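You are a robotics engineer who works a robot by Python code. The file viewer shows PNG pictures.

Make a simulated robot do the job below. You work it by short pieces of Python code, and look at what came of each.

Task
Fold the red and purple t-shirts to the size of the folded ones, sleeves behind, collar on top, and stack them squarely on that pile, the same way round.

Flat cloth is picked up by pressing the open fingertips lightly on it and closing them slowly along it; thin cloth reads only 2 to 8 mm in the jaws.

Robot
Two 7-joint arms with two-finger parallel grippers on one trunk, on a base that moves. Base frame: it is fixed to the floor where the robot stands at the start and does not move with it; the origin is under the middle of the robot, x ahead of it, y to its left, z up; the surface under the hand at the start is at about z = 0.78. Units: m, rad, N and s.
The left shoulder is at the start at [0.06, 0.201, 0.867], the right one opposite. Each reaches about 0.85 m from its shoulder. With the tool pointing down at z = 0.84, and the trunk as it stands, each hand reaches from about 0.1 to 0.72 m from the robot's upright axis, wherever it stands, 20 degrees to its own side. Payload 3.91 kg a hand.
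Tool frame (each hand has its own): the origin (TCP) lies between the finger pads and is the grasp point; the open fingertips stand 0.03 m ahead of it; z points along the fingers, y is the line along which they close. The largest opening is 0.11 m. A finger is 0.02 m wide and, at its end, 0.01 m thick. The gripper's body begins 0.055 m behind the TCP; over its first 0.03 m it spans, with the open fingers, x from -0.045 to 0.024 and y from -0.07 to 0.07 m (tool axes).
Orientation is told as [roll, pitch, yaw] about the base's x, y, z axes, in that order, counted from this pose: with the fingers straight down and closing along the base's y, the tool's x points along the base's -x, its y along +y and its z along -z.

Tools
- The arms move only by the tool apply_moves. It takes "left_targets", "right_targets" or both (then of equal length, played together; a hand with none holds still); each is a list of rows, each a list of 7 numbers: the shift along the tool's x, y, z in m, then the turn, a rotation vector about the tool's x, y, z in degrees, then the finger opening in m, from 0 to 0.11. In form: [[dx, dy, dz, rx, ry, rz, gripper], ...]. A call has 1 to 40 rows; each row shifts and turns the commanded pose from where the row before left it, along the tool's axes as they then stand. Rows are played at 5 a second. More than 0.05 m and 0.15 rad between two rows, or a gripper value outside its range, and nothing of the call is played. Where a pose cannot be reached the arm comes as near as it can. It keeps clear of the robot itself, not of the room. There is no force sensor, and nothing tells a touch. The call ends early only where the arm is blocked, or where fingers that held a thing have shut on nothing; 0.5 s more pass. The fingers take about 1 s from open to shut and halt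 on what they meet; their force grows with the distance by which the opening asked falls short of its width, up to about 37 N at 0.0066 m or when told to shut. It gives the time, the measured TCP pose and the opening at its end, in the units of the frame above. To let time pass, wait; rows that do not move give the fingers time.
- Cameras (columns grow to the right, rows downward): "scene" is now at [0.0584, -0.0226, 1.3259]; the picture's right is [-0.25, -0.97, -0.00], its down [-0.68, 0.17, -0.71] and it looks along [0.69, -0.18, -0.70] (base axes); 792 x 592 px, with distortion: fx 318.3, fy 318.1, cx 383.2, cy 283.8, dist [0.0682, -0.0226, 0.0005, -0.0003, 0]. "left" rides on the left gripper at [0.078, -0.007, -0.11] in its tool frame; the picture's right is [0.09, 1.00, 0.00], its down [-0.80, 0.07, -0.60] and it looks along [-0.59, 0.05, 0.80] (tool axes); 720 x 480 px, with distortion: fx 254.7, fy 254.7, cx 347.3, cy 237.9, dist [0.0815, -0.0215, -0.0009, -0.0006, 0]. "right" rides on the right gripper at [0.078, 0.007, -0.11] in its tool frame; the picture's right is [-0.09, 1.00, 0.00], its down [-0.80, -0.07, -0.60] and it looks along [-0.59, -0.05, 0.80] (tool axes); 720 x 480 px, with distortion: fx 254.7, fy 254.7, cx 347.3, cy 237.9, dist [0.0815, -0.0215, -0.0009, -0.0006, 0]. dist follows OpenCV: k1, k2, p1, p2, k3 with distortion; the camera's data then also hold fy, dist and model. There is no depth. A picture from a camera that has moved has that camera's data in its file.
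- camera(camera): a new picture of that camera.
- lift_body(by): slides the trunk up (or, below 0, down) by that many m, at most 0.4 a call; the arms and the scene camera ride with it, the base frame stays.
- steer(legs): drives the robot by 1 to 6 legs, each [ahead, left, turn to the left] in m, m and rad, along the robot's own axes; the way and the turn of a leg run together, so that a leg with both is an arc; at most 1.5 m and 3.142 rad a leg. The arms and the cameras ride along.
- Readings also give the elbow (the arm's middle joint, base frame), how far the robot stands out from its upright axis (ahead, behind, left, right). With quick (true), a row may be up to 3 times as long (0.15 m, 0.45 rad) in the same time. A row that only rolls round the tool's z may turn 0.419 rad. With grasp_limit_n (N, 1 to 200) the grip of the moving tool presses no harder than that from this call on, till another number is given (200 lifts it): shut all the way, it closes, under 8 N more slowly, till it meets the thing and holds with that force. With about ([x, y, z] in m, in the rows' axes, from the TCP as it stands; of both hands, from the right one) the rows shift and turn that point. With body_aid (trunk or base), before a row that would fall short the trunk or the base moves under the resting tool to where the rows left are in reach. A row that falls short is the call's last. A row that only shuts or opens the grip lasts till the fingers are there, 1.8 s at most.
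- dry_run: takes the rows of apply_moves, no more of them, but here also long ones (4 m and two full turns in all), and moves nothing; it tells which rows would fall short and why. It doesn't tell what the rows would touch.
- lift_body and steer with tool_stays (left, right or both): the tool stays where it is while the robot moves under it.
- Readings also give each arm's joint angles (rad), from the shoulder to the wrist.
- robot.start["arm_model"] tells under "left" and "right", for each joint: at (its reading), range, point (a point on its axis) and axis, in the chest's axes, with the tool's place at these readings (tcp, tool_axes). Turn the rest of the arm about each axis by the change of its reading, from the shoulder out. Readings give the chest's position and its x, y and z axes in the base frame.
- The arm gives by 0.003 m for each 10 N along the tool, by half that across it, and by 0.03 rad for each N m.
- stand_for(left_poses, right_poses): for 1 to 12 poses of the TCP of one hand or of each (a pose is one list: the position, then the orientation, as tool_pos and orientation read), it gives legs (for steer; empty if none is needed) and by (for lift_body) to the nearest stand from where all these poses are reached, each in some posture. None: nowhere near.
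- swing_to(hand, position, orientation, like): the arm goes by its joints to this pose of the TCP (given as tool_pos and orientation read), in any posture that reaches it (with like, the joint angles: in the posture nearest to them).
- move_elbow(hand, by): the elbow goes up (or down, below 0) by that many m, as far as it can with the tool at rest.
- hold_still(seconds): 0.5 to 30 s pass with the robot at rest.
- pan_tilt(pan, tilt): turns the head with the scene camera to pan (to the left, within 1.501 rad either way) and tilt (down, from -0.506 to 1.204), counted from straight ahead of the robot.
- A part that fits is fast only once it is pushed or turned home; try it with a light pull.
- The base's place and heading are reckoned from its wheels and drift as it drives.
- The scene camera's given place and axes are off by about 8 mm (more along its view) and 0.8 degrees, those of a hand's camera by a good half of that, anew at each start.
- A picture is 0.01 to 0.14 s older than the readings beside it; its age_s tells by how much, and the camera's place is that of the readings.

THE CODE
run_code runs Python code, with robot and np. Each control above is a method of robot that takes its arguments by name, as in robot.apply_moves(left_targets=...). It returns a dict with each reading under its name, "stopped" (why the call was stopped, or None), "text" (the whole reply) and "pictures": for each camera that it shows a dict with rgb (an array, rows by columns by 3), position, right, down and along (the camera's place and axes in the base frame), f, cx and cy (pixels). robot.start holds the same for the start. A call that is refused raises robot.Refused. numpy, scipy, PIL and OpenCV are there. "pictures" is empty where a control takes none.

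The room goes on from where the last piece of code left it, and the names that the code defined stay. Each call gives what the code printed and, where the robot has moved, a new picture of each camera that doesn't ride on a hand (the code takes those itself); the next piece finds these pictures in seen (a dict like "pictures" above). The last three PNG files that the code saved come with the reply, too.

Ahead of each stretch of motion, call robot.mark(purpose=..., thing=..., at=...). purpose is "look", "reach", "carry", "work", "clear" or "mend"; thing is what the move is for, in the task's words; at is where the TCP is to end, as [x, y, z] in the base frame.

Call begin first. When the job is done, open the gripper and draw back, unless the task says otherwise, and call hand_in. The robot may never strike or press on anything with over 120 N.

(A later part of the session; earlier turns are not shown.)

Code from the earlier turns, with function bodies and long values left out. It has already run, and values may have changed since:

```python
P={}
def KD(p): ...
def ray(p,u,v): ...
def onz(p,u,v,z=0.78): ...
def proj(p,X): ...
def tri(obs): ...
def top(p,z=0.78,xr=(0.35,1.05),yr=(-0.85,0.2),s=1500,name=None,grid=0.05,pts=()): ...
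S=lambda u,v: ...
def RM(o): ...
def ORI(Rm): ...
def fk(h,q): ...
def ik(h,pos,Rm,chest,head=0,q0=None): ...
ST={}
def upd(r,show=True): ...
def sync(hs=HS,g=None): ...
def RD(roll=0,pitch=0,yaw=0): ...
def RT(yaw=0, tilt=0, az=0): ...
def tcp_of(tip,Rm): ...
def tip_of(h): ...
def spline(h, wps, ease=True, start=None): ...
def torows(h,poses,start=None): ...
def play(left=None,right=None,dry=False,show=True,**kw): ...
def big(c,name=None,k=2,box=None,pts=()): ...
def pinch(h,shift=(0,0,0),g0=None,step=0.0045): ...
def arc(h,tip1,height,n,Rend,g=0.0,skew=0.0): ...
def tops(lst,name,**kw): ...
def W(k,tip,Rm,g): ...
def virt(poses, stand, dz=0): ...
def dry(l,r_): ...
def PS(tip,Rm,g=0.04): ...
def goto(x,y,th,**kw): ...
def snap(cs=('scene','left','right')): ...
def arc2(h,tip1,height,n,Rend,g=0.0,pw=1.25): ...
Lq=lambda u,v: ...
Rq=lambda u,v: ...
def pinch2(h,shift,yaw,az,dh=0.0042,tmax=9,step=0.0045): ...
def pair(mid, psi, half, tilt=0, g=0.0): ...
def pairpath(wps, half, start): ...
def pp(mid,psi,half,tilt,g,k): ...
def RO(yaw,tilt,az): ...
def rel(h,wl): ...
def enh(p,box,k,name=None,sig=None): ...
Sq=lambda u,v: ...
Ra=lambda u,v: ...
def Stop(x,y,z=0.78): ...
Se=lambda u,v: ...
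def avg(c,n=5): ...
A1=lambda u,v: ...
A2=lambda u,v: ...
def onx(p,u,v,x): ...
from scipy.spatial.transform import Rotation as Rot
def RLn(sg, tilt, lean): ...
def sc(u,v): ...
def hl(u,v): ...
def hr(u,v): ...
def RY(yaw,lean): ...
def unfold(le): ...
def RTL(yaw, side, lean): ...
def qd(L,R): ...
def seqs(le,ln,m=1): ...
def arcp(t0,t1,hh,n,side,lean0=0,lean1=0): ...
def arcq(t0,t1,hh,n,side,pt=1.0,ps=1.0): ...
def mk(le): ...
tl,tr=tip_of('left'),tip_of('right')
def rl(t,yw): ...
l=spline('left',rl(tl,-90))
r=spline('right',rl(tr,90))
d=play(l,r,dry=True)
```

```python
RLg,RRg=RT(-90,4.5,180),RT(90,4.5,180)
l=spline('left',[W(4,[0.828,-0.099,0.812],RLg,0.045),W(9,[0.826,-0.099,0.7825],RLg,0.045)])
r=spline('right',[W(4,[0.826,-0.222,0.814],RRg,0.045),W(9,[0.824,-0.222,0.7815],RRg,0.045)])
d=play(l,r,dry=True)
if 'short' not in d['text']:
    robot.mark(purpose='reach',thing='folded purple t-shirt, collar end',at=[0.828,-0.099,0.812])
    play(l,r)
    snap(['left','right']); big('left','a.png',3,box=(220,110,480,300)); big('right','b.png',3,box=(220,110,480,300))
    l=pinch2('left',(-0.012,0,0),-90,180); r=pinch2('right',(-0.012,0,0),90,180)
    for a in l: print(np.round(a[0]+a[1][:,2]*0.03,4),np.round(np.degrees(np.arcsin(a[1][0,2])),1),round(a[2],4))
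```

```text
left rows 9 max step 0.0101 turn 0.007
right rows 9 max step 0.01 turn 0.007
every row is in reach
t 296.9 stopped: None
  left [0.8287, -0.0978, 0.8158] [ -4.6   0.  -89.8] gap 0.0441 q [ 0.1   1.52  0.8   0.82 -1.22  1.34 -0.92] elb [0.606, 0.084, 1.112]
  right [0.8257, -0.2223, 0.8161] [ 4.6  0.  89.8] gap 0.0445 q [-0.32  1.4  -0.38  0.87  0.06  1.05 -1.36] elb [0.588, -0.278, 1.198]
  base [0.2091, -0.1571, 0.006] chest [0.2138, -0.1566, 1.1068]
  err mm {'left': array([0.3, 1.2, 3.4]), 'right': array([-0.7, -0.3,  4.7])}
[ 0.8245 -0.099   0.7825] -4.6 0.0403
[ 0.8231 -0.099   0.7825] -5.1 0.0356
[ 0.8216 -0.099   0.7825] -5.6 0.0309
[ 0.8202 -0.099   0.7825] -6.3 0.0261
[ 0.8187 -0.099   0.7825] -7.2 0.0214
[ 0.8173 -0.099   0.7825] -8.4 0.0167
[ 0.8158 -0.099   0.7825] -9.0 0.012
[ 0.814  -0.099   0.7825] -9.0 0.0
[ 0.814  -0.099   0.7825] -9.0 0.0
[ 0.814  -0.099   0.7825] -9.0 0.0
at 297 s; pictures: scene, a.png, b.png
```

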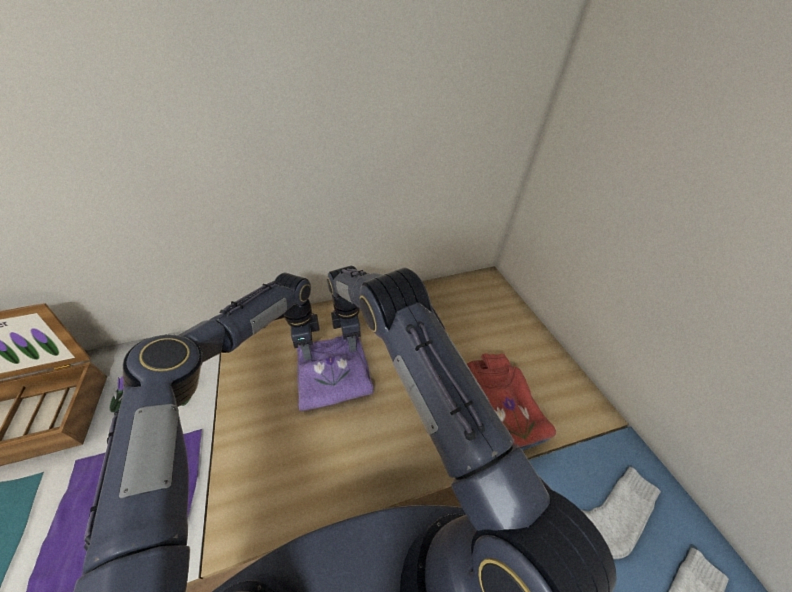

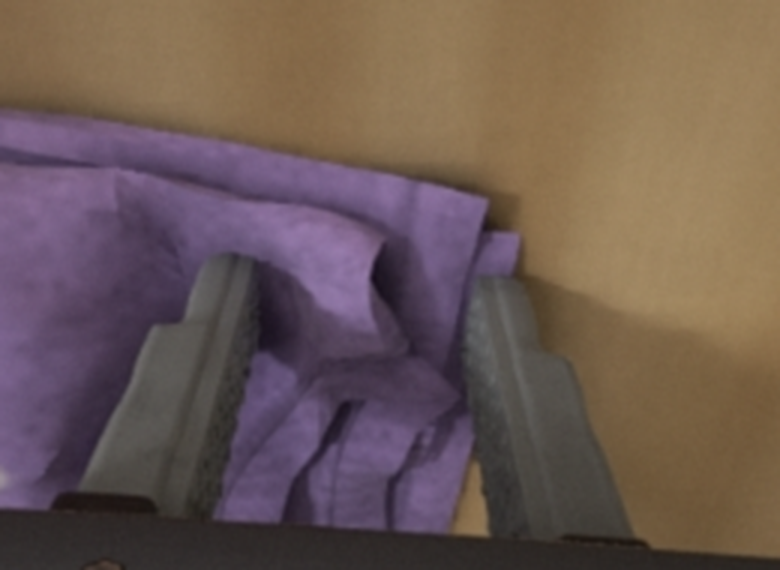

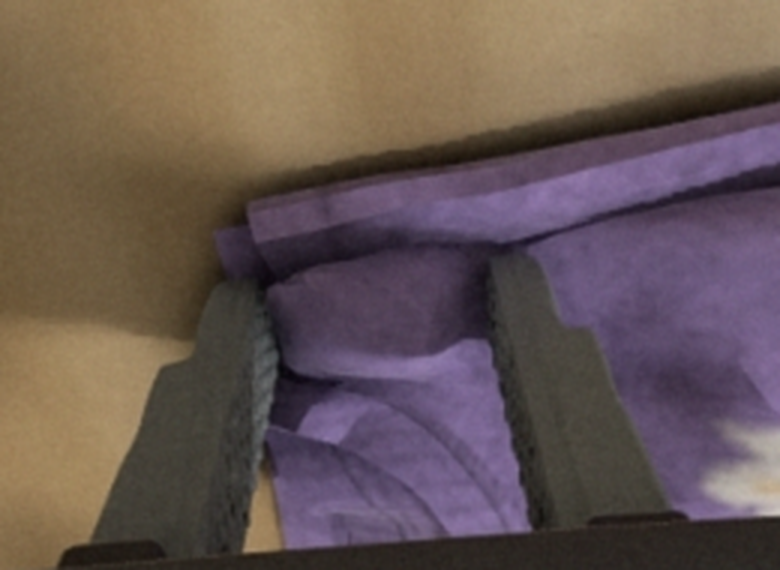

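```python
print(tip_of('left'), tip_of('right'), ST['left_finger_gap'], ST['right_finger_gap'])
l=pinch2('left',(-0.013,0,0),-90,180,dh=0.0058,tmax=10); r=pinch2('right',(-0.013,0,0),90,180,dh=0.0058,tmax=10)
d=play(l,r,dry=True)
if 'short' not in d['text']:
    robot.mark(purpose='carry',thing='folded purple t-shirt',at=[0.80,-0.099,0.86])
    play(l,r)
    tl,tr=tip_of('left'),tip_of('right')
    l=spline('left',[W(6,tl+[-0.012,0,0.05],RT(-90,7,180),0)]); r=spline('right',[W(6,tr+[-0.012,0,0.05],RT(90,7,180),0)])
    play(l,r)
    snap(['left','right','scene']); big('left','a.png',2); big('right','b.png',2); enh(P['scene'],(280,310,400,430),8,'c.png')
```

```text
[ 0.8263 -0.0978  0.7859] [ 0.8233 -0.2223  0.7862] 0.0441 0.0445
left rows 10 max step 0.002 turn 0.033
right rows 10 max step 0.002 turn 0.033
every row is in reach
t 299.3 stopped: None
  left [0.8199, -0.0985, 0.8167] [ -9.9   0.1 -89.7] gap 0.0072 q [ 0.07  1.55  0.81  0.74 -1.16  1.44 -0.97] elb [0.607, 0.073, 1.106]
  right [0.8167, -0.2219, 0.8166] [ 9.6 -0.1 89.7] gap 0.008 q [-0.3   1.42 -0.36  0.81  0.06  1.17 -1.36] elb [0.592, -0.28, 1.188]
  base [0.2092, -0.1571, 0.006] chest [0.214, -0.1568, 1.1065]
  err mm {'left': array([1.7, 0.5, 4.7]), 'right': array([0.5, 0.1, 5.6])}
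t 301.1 stopped: None
  left [0.8065, -0.0976, 0.8662] [ -7.2   0.3 -90.1] gap 0.0065 q [ 0.11  1.41  0.84  0.95 -1.18  1.43 -0.87] elb [0.601, 0.101, 1.145]
  right [0.8028, -0.2225, 0.868] [ 7.4 -0.1 89.7] gap 0.008 q [-0.37  1.25 -0.37  1.    0.05  1.11 -1.35] elb [0.5721, -0.283, 1.245]
  base [0.2092, -0.1571, 0.006] chest [0.215, -0.1566, 1.1071]
  err mm {'left': array([ 0.1,  0.9, -0.7]), 'right': array([-0.5, -0.7,  1.2])}
at 301 s; pictures: scene, a.png, b.png, c.png
```

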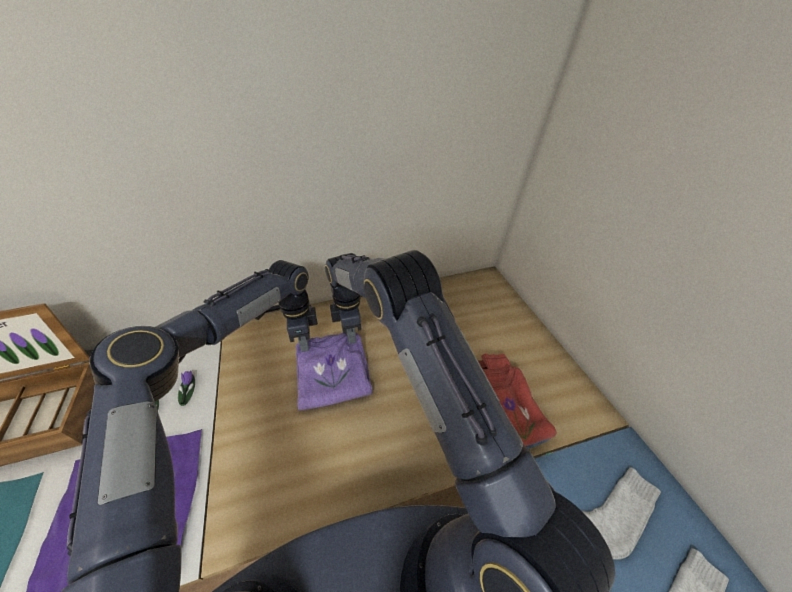

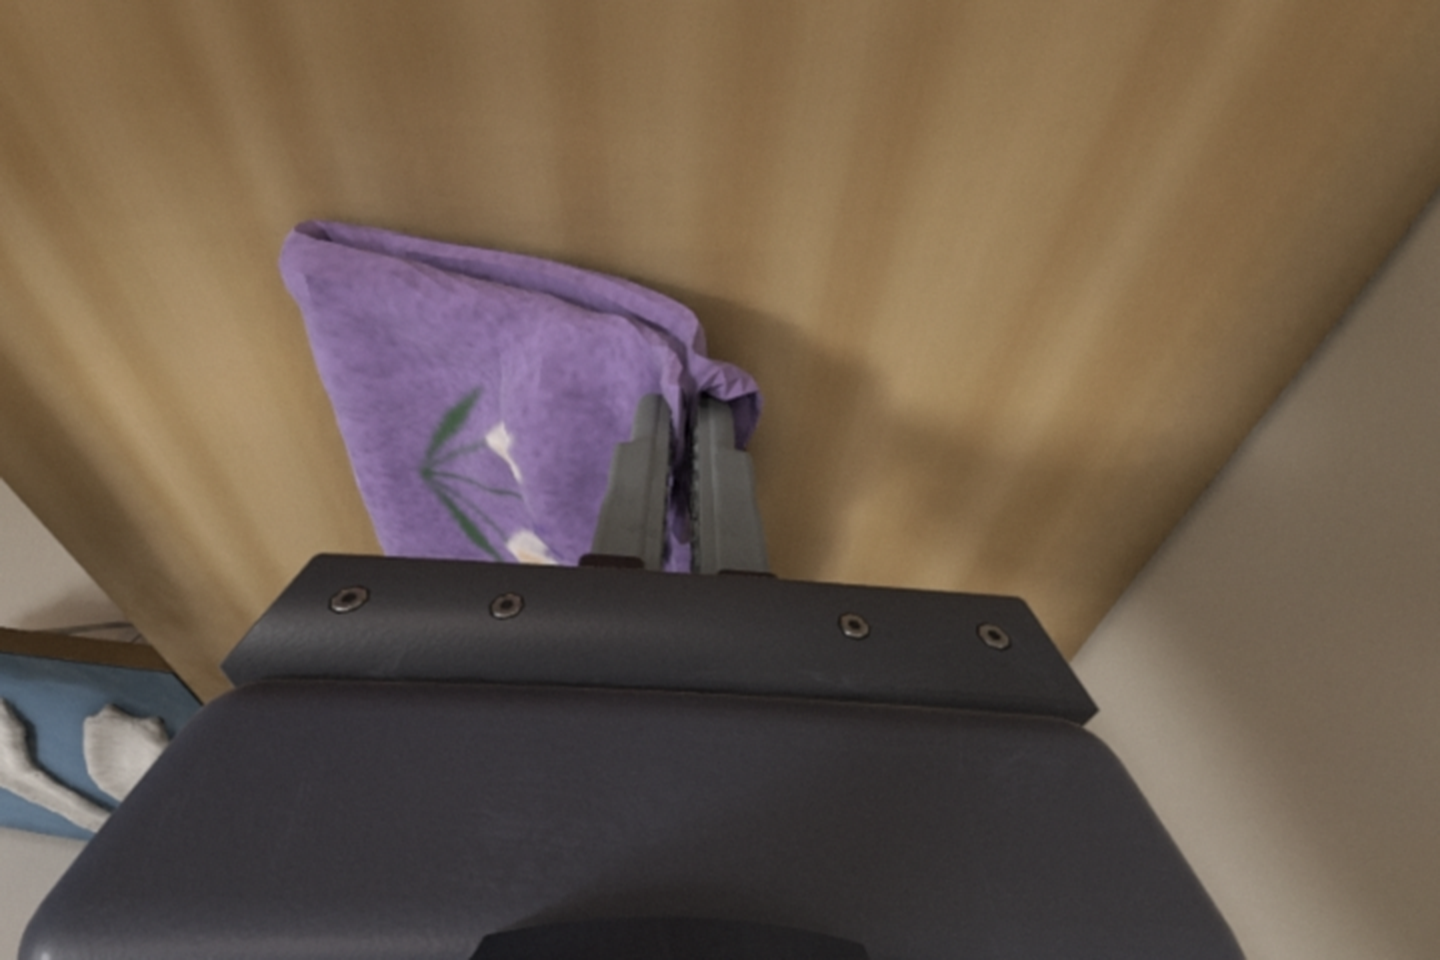

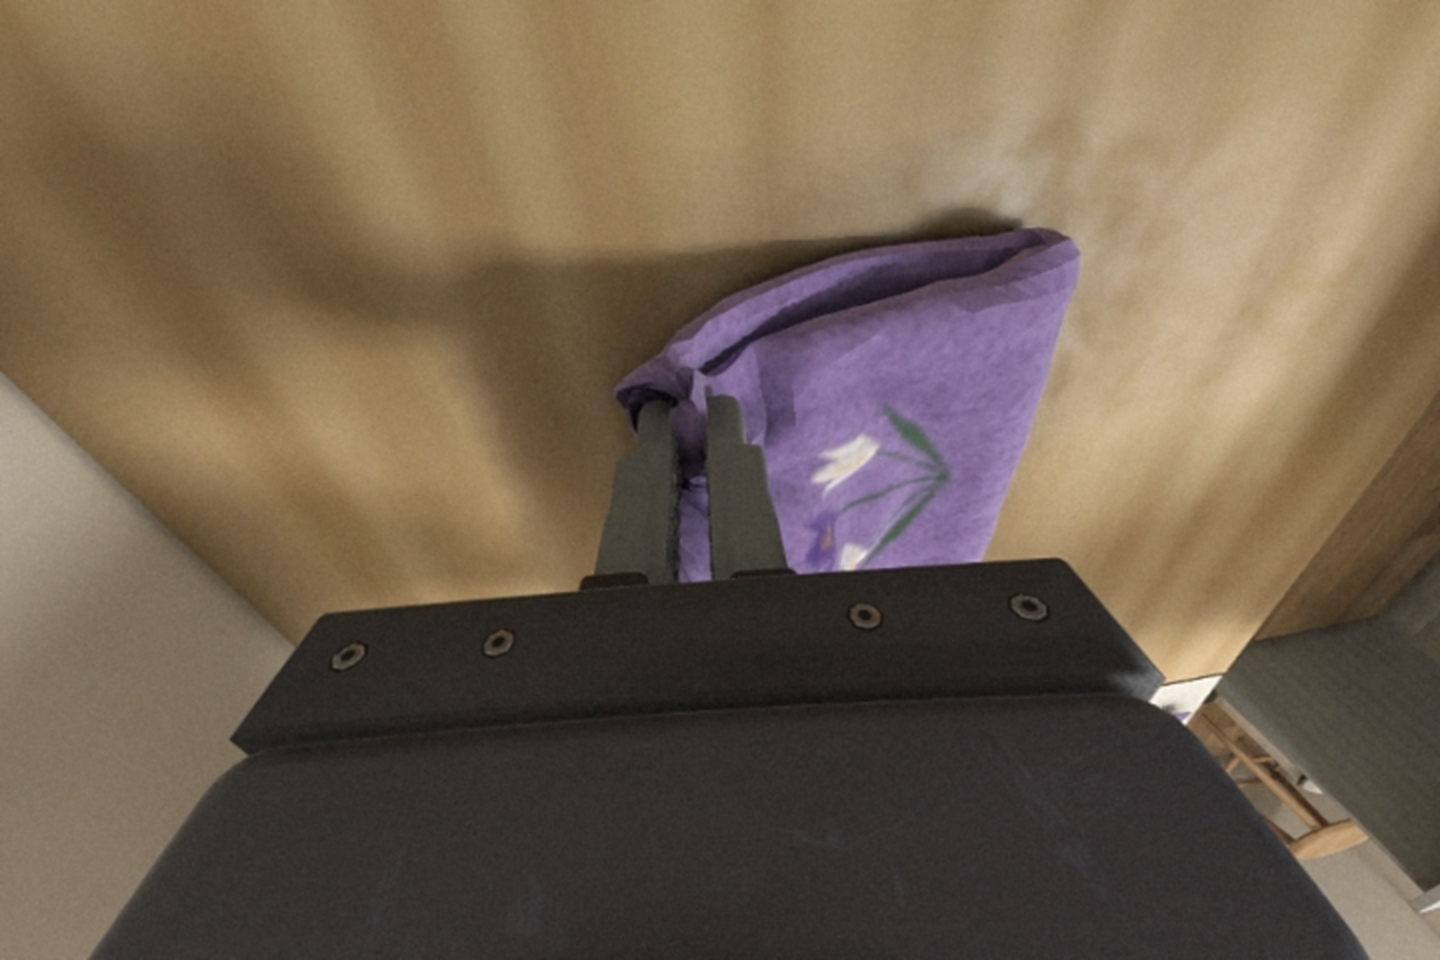

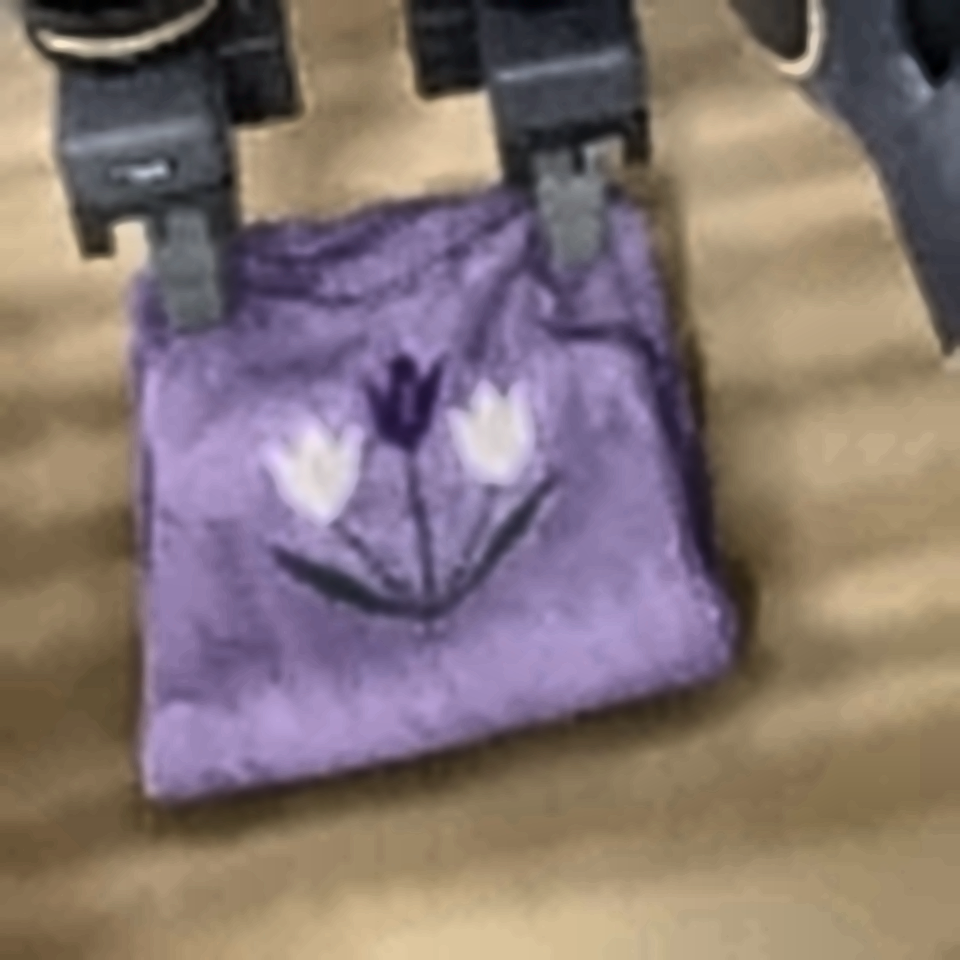

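```python
half=np.linalg.norm(tip_of('left')-tip_of('right'))/2; print(half)
def two(mid,psi,lean,g=0.0):
    c,s=np.cos(np.radians(psi)),np.sin(np.radians(psi)); n=np.array([-s,c,0]); Rz=Rot.from_rotvec([0,0,np.radians(psi)]).as_matrix()
    mid=np.array(mid,float)
    return (mid+n*half,Rz@RY(-90,lean),g),(mid-n*half,Rz@RY(90,lean),g)
def twoP(lst):
    L=[];R=[]
    for m,psi,le in lst:
        a,b=two(m,psi,le); L.append(PS(*a)); R.append(PS(*b))
    return L,R
lay=[((0.49,-0.545,1.06),3.8,0),((0.478,-0.545,1.02),3.8,0),((0.51,-0.543,0.99),3.8,-3),((0.558,-0.54,0.945),3.8,-7),((0.593,-0.537,0.90),3.8,-11),((0.606,-0.535,0.868),3.8,-14),((0.63,-0.535,0.93),3.8,-5)]
pre=[((0.70,-0.17,1.0),0,0),((0.62,-0.35,1.06),2,0)]
L,R=twoP(pre+lay); print(None,qd(L,R))
for st in [(0.209,-0.157,-0.3),(0.209,-0.157,-0.5),(0.209,-0.157,-0.65),(0.19,-0.2,-0.4),(0.17,-0.25,-0.3),(0.2,-0.12,-0.55)]:
    L0,R0_=twoP([((0.68,-0.17,1.05),0,0)])
    L,R=twoP([((0.56,-0.48,1.07),-10,0)]+lay); print(st,qd(L0+virt(L,st),R0_+virt(R,st)).replace('\n',' | '))
```

```text
0.06252482693947163
None every row is in reach
(0.209, -0.157, -0.3) every row is in reach
(0.209, -0.157, -0.5) every row is in reach
(0.209, -0.157, -0.65) every row is in reach
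(0.19, -0.2, -0.4) every row is in reach
(0.17, -0.25, -0.3) every row is in reach
(0.2, -0.12, -0.55) every row is in reach
at 301 s; pictures: scene
```

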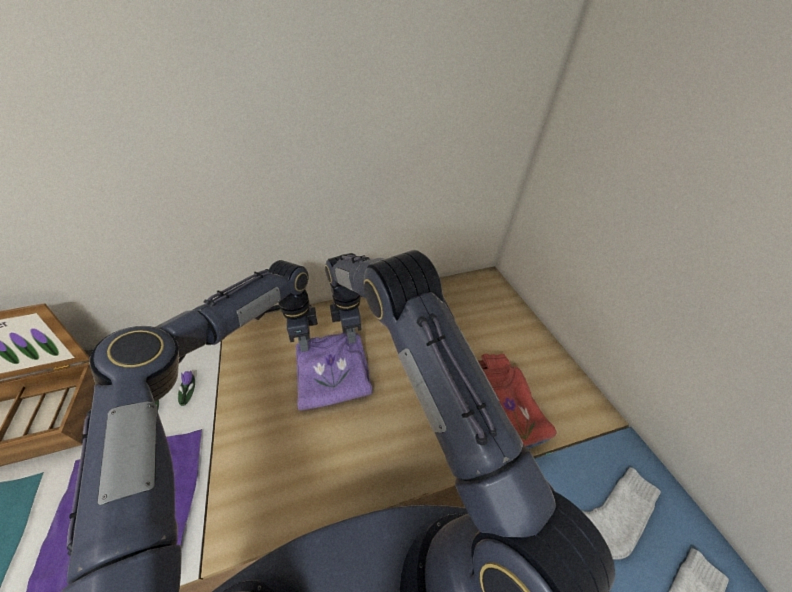

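```python
def twoS(wps):
    lw=[];rw=[]
    for k,m,psi,le,g in wps:
        a,b=two(m,psi,le,g); lw.append(W(k,*a)); rw.append(W(k,*b))
    return spline('left',lw),spline('right',rw)
l,r=twoS([(6,(0.765,-0.162,0.90),0,-5,0),(12,(0.71,-0.175,0.975),0,-2,0),(19,(0.635,-0.27,1.045),1.5,0,0),(27,(0.55,-0.44,1.065),3,0,0),(36,(0.487,-0.543,1.058),3.8,0,0)])
d=play(l,r,dry=True)
if 'short' not in d['text']:
    robot.mark(purpose='carry',thing='folded purple t-shirt, onto the pile',at=[0.615,-0.597,0.897])
    play(l,r)
    avg('scene',3);avg('left',2);avg('right',2)
    big('left','a.png',2); big('right','b.png',2); big('scene','c.png',2)
```

```text
left rows 36 max step 0.0267 turn 0.009
right rows 36 max step 0.0265 turn 0.009
every row is in reach
t 309.5 stopped: None
  left [0.4829, -0.4809, 1.0861] [  0.    0.2 -86.2] gap 0.0065 q [-0.9   1.34  0.94  0.83 -0.95  1.65  0.05] elb [0.477, -0.168, 1.269]
  right [0.4891, -0.6054, 1.0887] [ 0.  -0.1 93.5] gap 0.0076 q [-0.39 -0.17 -0.93  1.91 -0.47  1.18 -2.02] elb [0.22, -0.493, 1.412]
  base [0.2091, -0.1571, 0.006] chest [0.2127, -0.1589, 1.1067]
  err mm {'left': array([ 0. , -0.3, -1.9]), 'right': array([-2. , -0. ,  0.7])}
at 310 s; pictures: scene, a.png, b.png, c.png
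```

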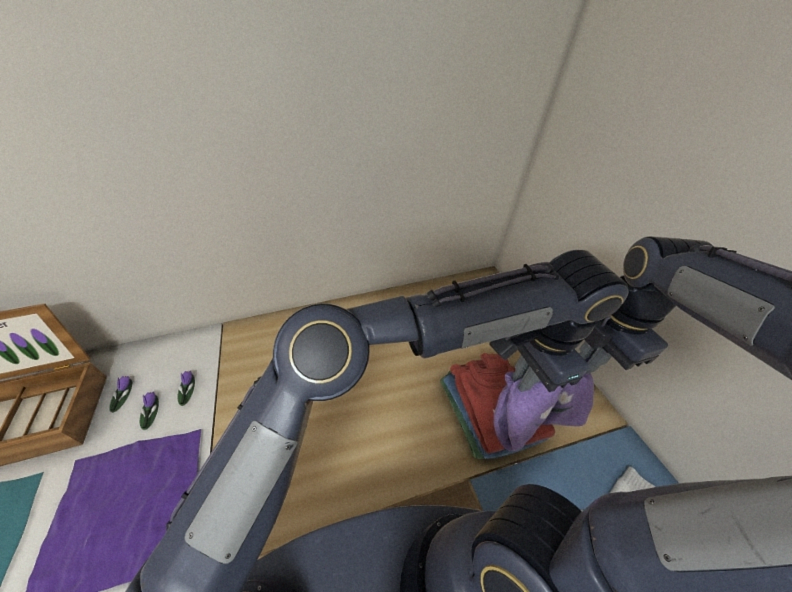

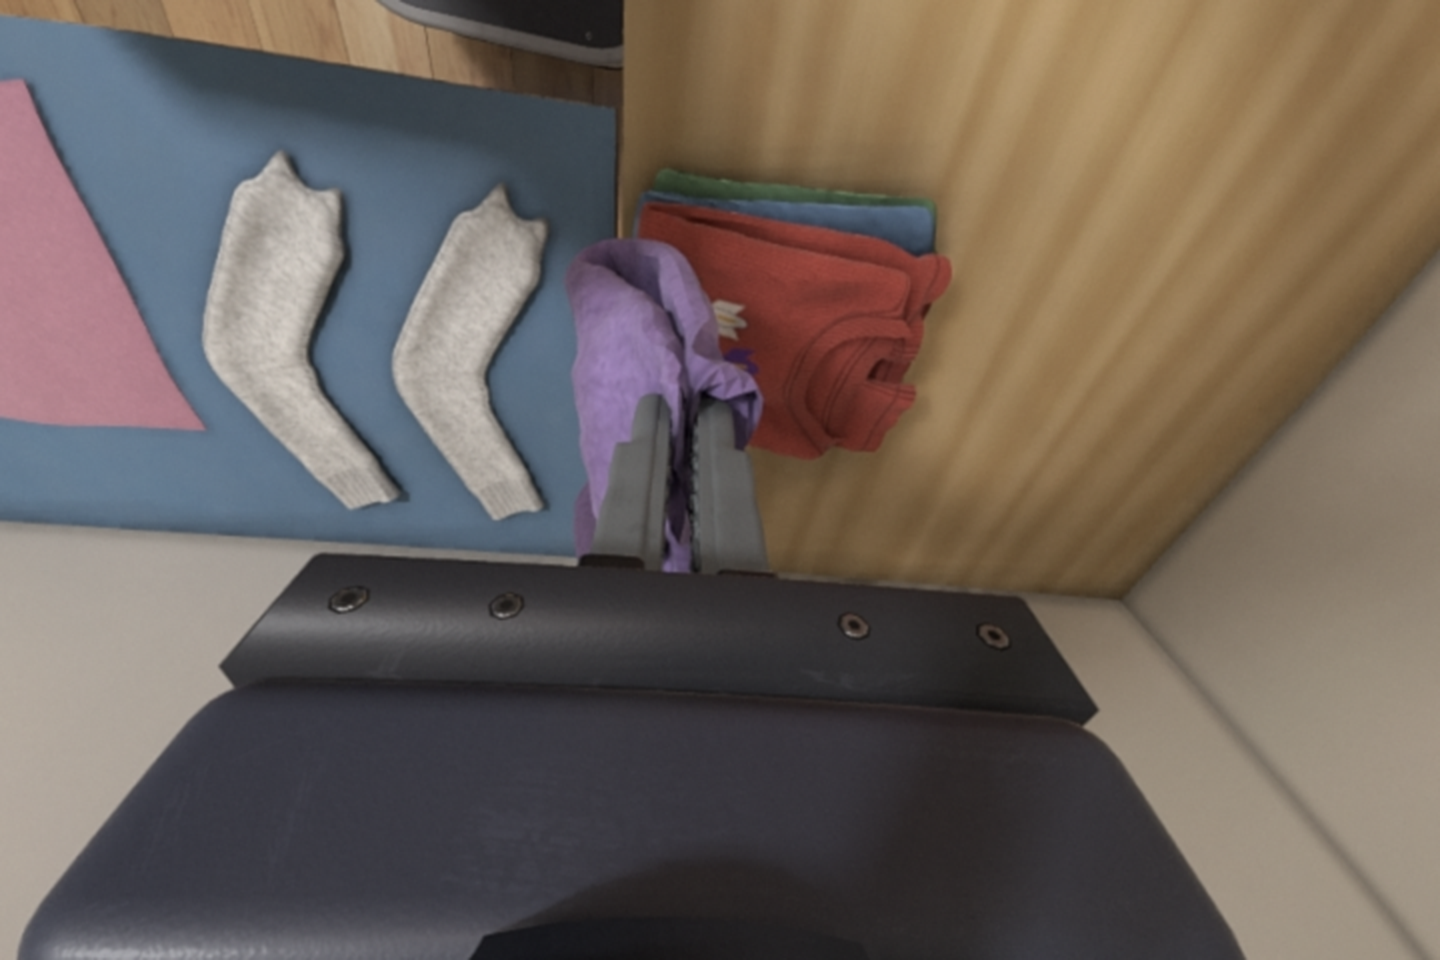

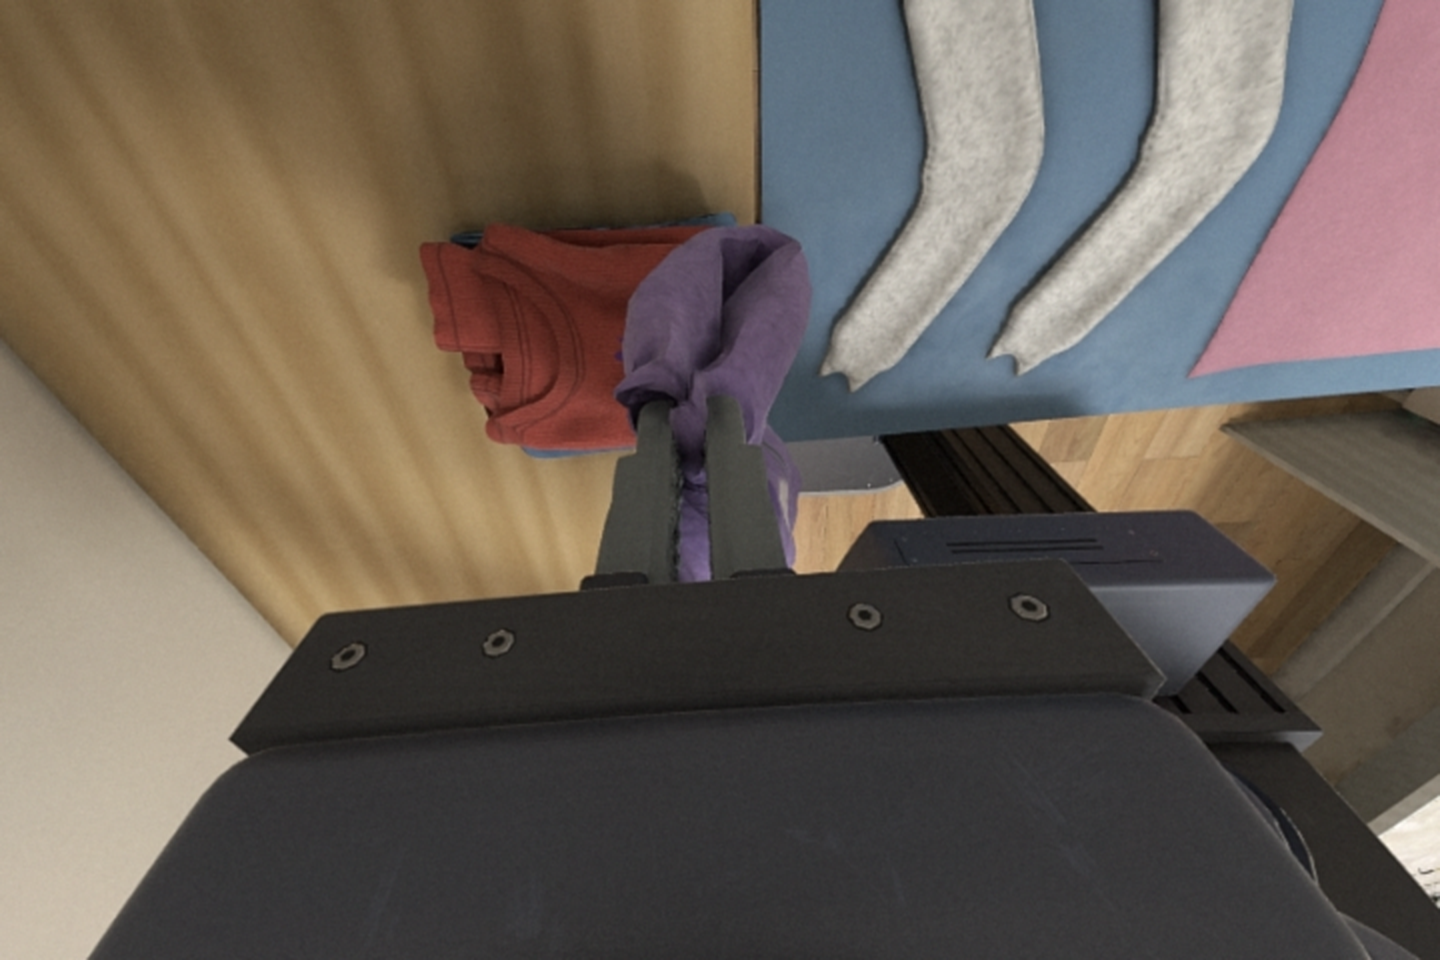

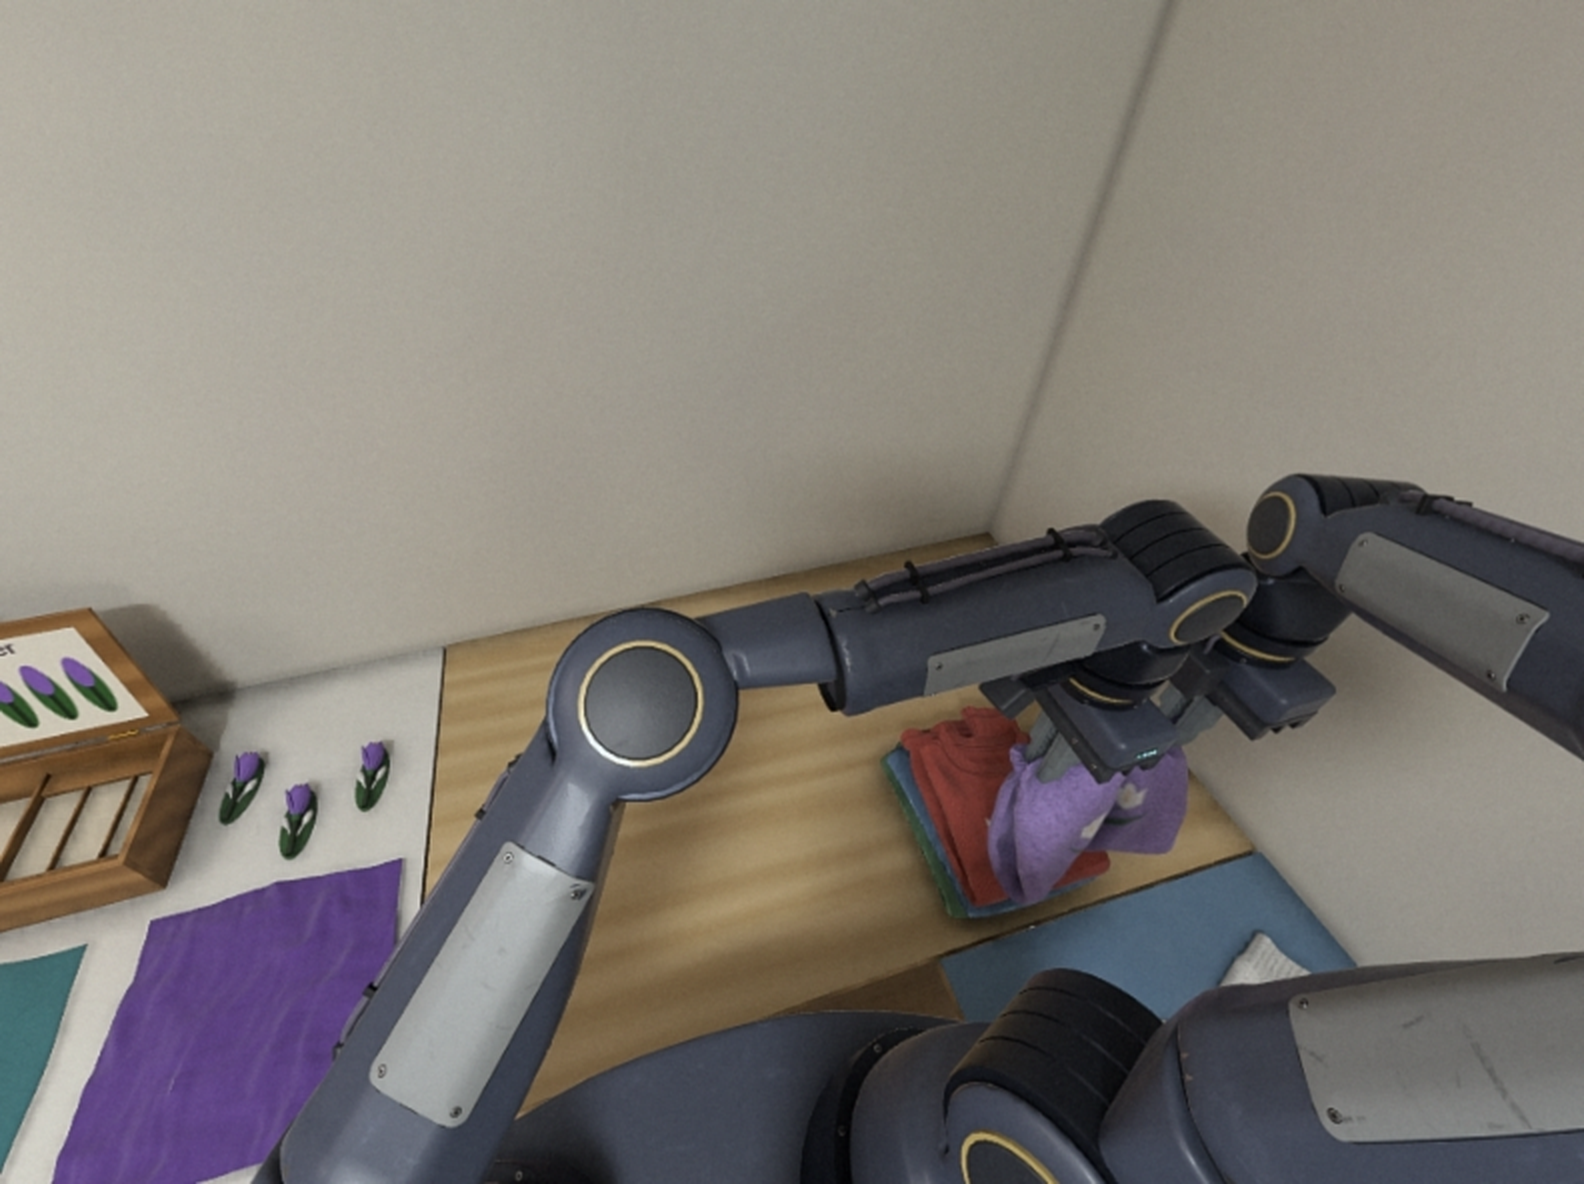

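```python
PL,PR,PSc=P['left'],P['right'],P['scene']
tops([(PL,0.83),(PR,0.83)],'a.png',xr=(0.40,0.72),yr=(-0.68,-0.40),s=3000,grid=0.02)
tops([(PL,0.90),(PR,0.90),(PSc,0.90)],'b.png',xr=(0.40,0.58),yr=(-0.68,-0.40),s=2200,grid=0.02)
enh(PSc,(430,330,620,480),7,'c.png')
print('purple flower',tri([hl(738,358),hr(620,356)]))
print('bottom-left corner',tri([hl(620,241),(PSc,1030/2,903/2)]))
print('bottom-right corner',tri([hr(745,228),(PSc,1165/2,850/2)]))
```

```text
purple flower (array([ 0.5364, -0.5416,  0.8508]), [0.0067, 0.0067])
bottom-left corner (array([ 0.4372, -0.4848,  0.8635]), [0.0102, 0.0102])
bottom-right corner (array([ 0.45  , -0.6334,  0.896 ]), [0.0118, 0.0118])
at 310 s; pictures: a.png, b.png, c.png
```

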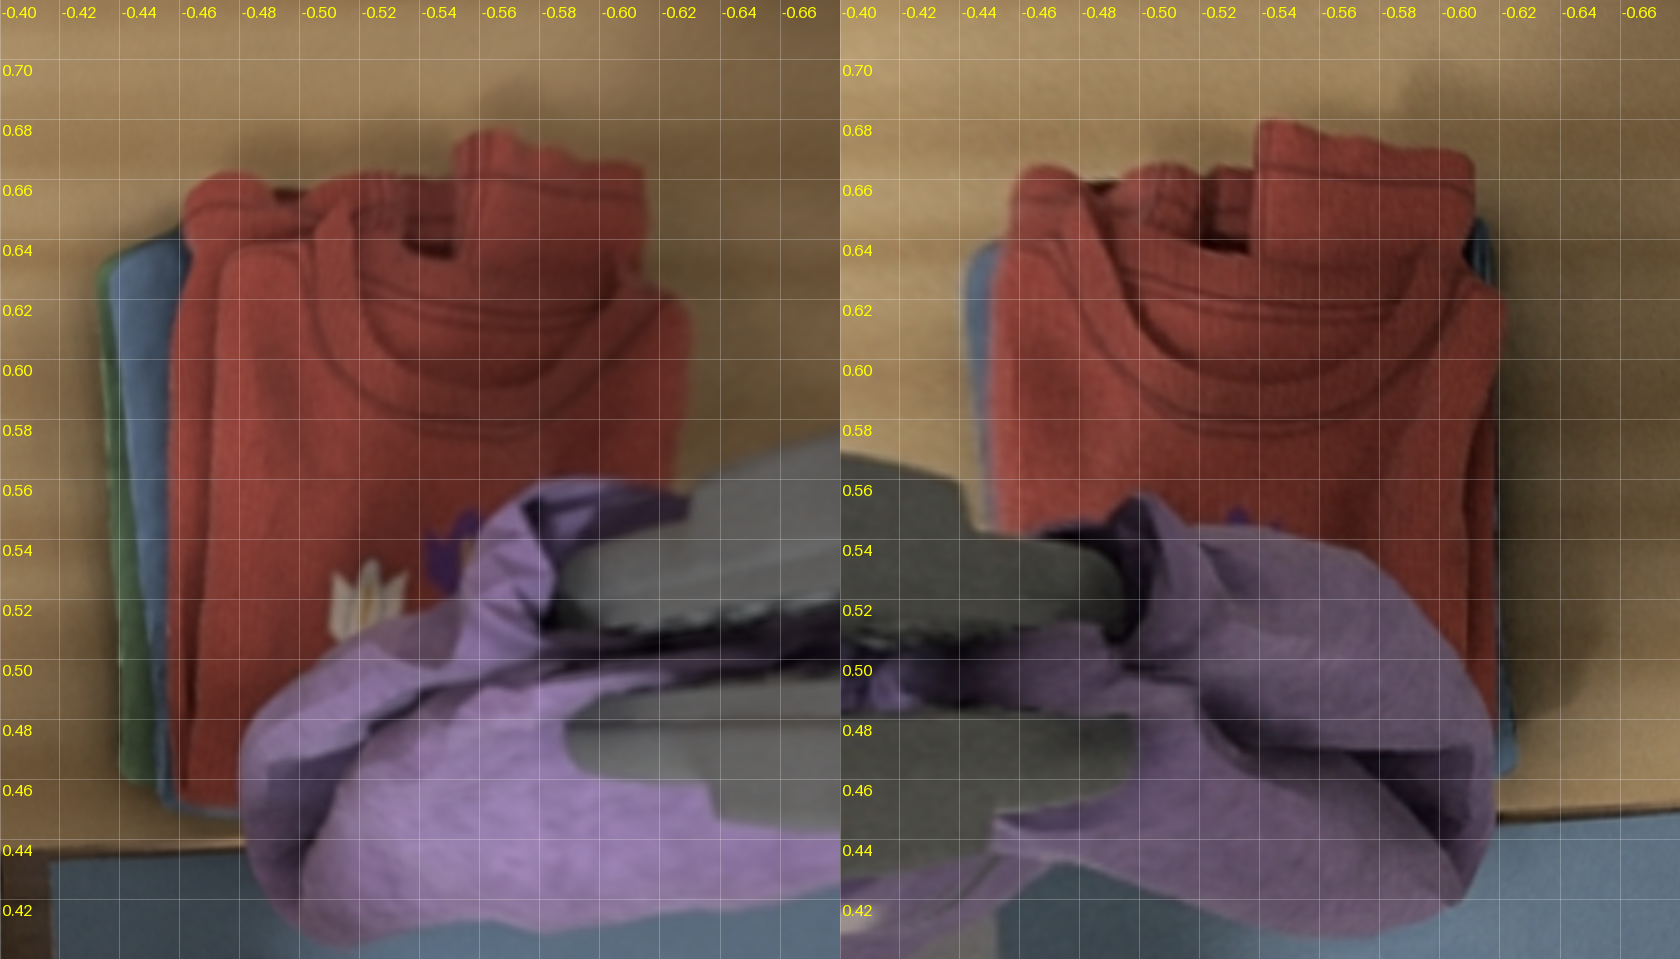

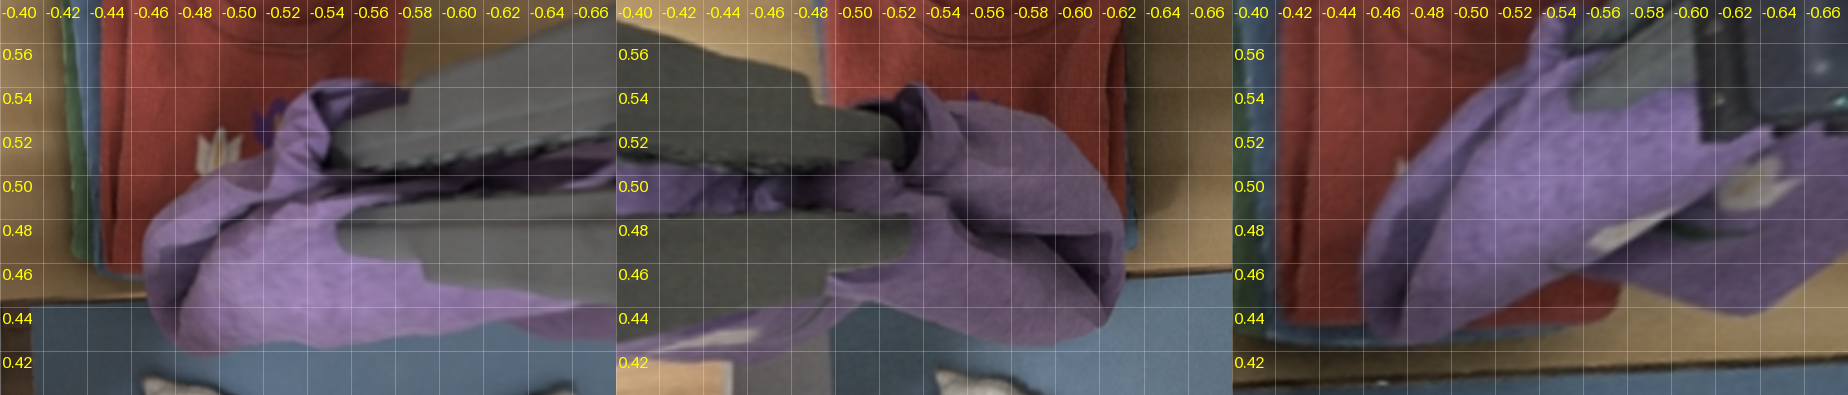

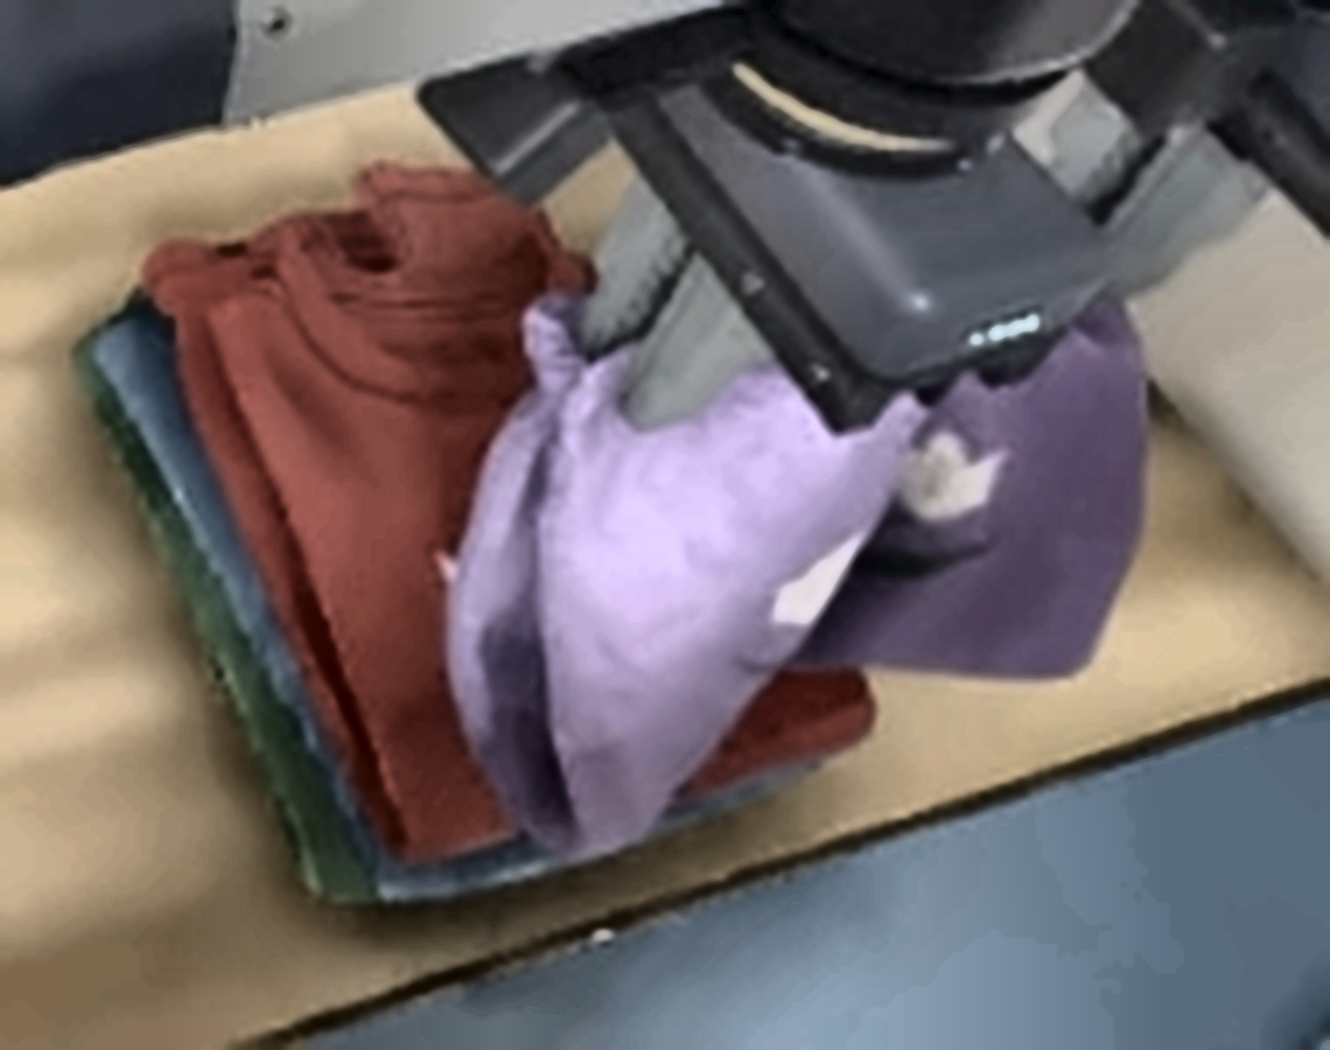

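```python
l,r=twoS([(6,(0.481,-0.538,1.012),3,0,0),(11,(0.511,-0.536,0.983),3,-3,0),(18,(0.560,-0.534,0.937),3,-7,0),(24,(0.596,-0.532,0.892),3,-11,0),(30,(0.609,-0.531,0.866),3,-14,0)])
d=play(l,r,dry=True)
if 'short' not in d['text']:
    play(l,r)
    avg('scene',3);avg('left',2);avg('right',2)
    big('left','a.png',2); big('right','b.png',2); enh(P['scene'],(430,330,620,480),7,'c.png')
```

```text
left rows 30 max step 0.0109 turn 0.012
right rows 30 max step 0.0109 turn 0.012
every row is in reach
t 316.6 stopped: None
  left [0.6139, -0.4675, 0.8936] [-14.    0.2 -87. ] gap 0.0065 q [-0.76  1.77  0.89  0.32 -0.93  1.59 -0.46] elb [0.511, -0.191, 1.122]
  right [0.6175, -0.5927, 0.8966] [13.9 -0.2 92.9] gap 0.0076 q [-0.    0.81 -0.8   1.59  0.15  0.92 -2.28] elb [0.518, -0.435, 1.326]
  base [0.2091, -0.1571, 0.006] chest [0.2141, -0.1587, 1.1066]
  err mm {'left': array([ 0.9,  0.7, -1.5]), 'right': array([-2. ,  0.4,  1.5])}
at 318 s; pictures: scene, a.png, b.png, c.png
```

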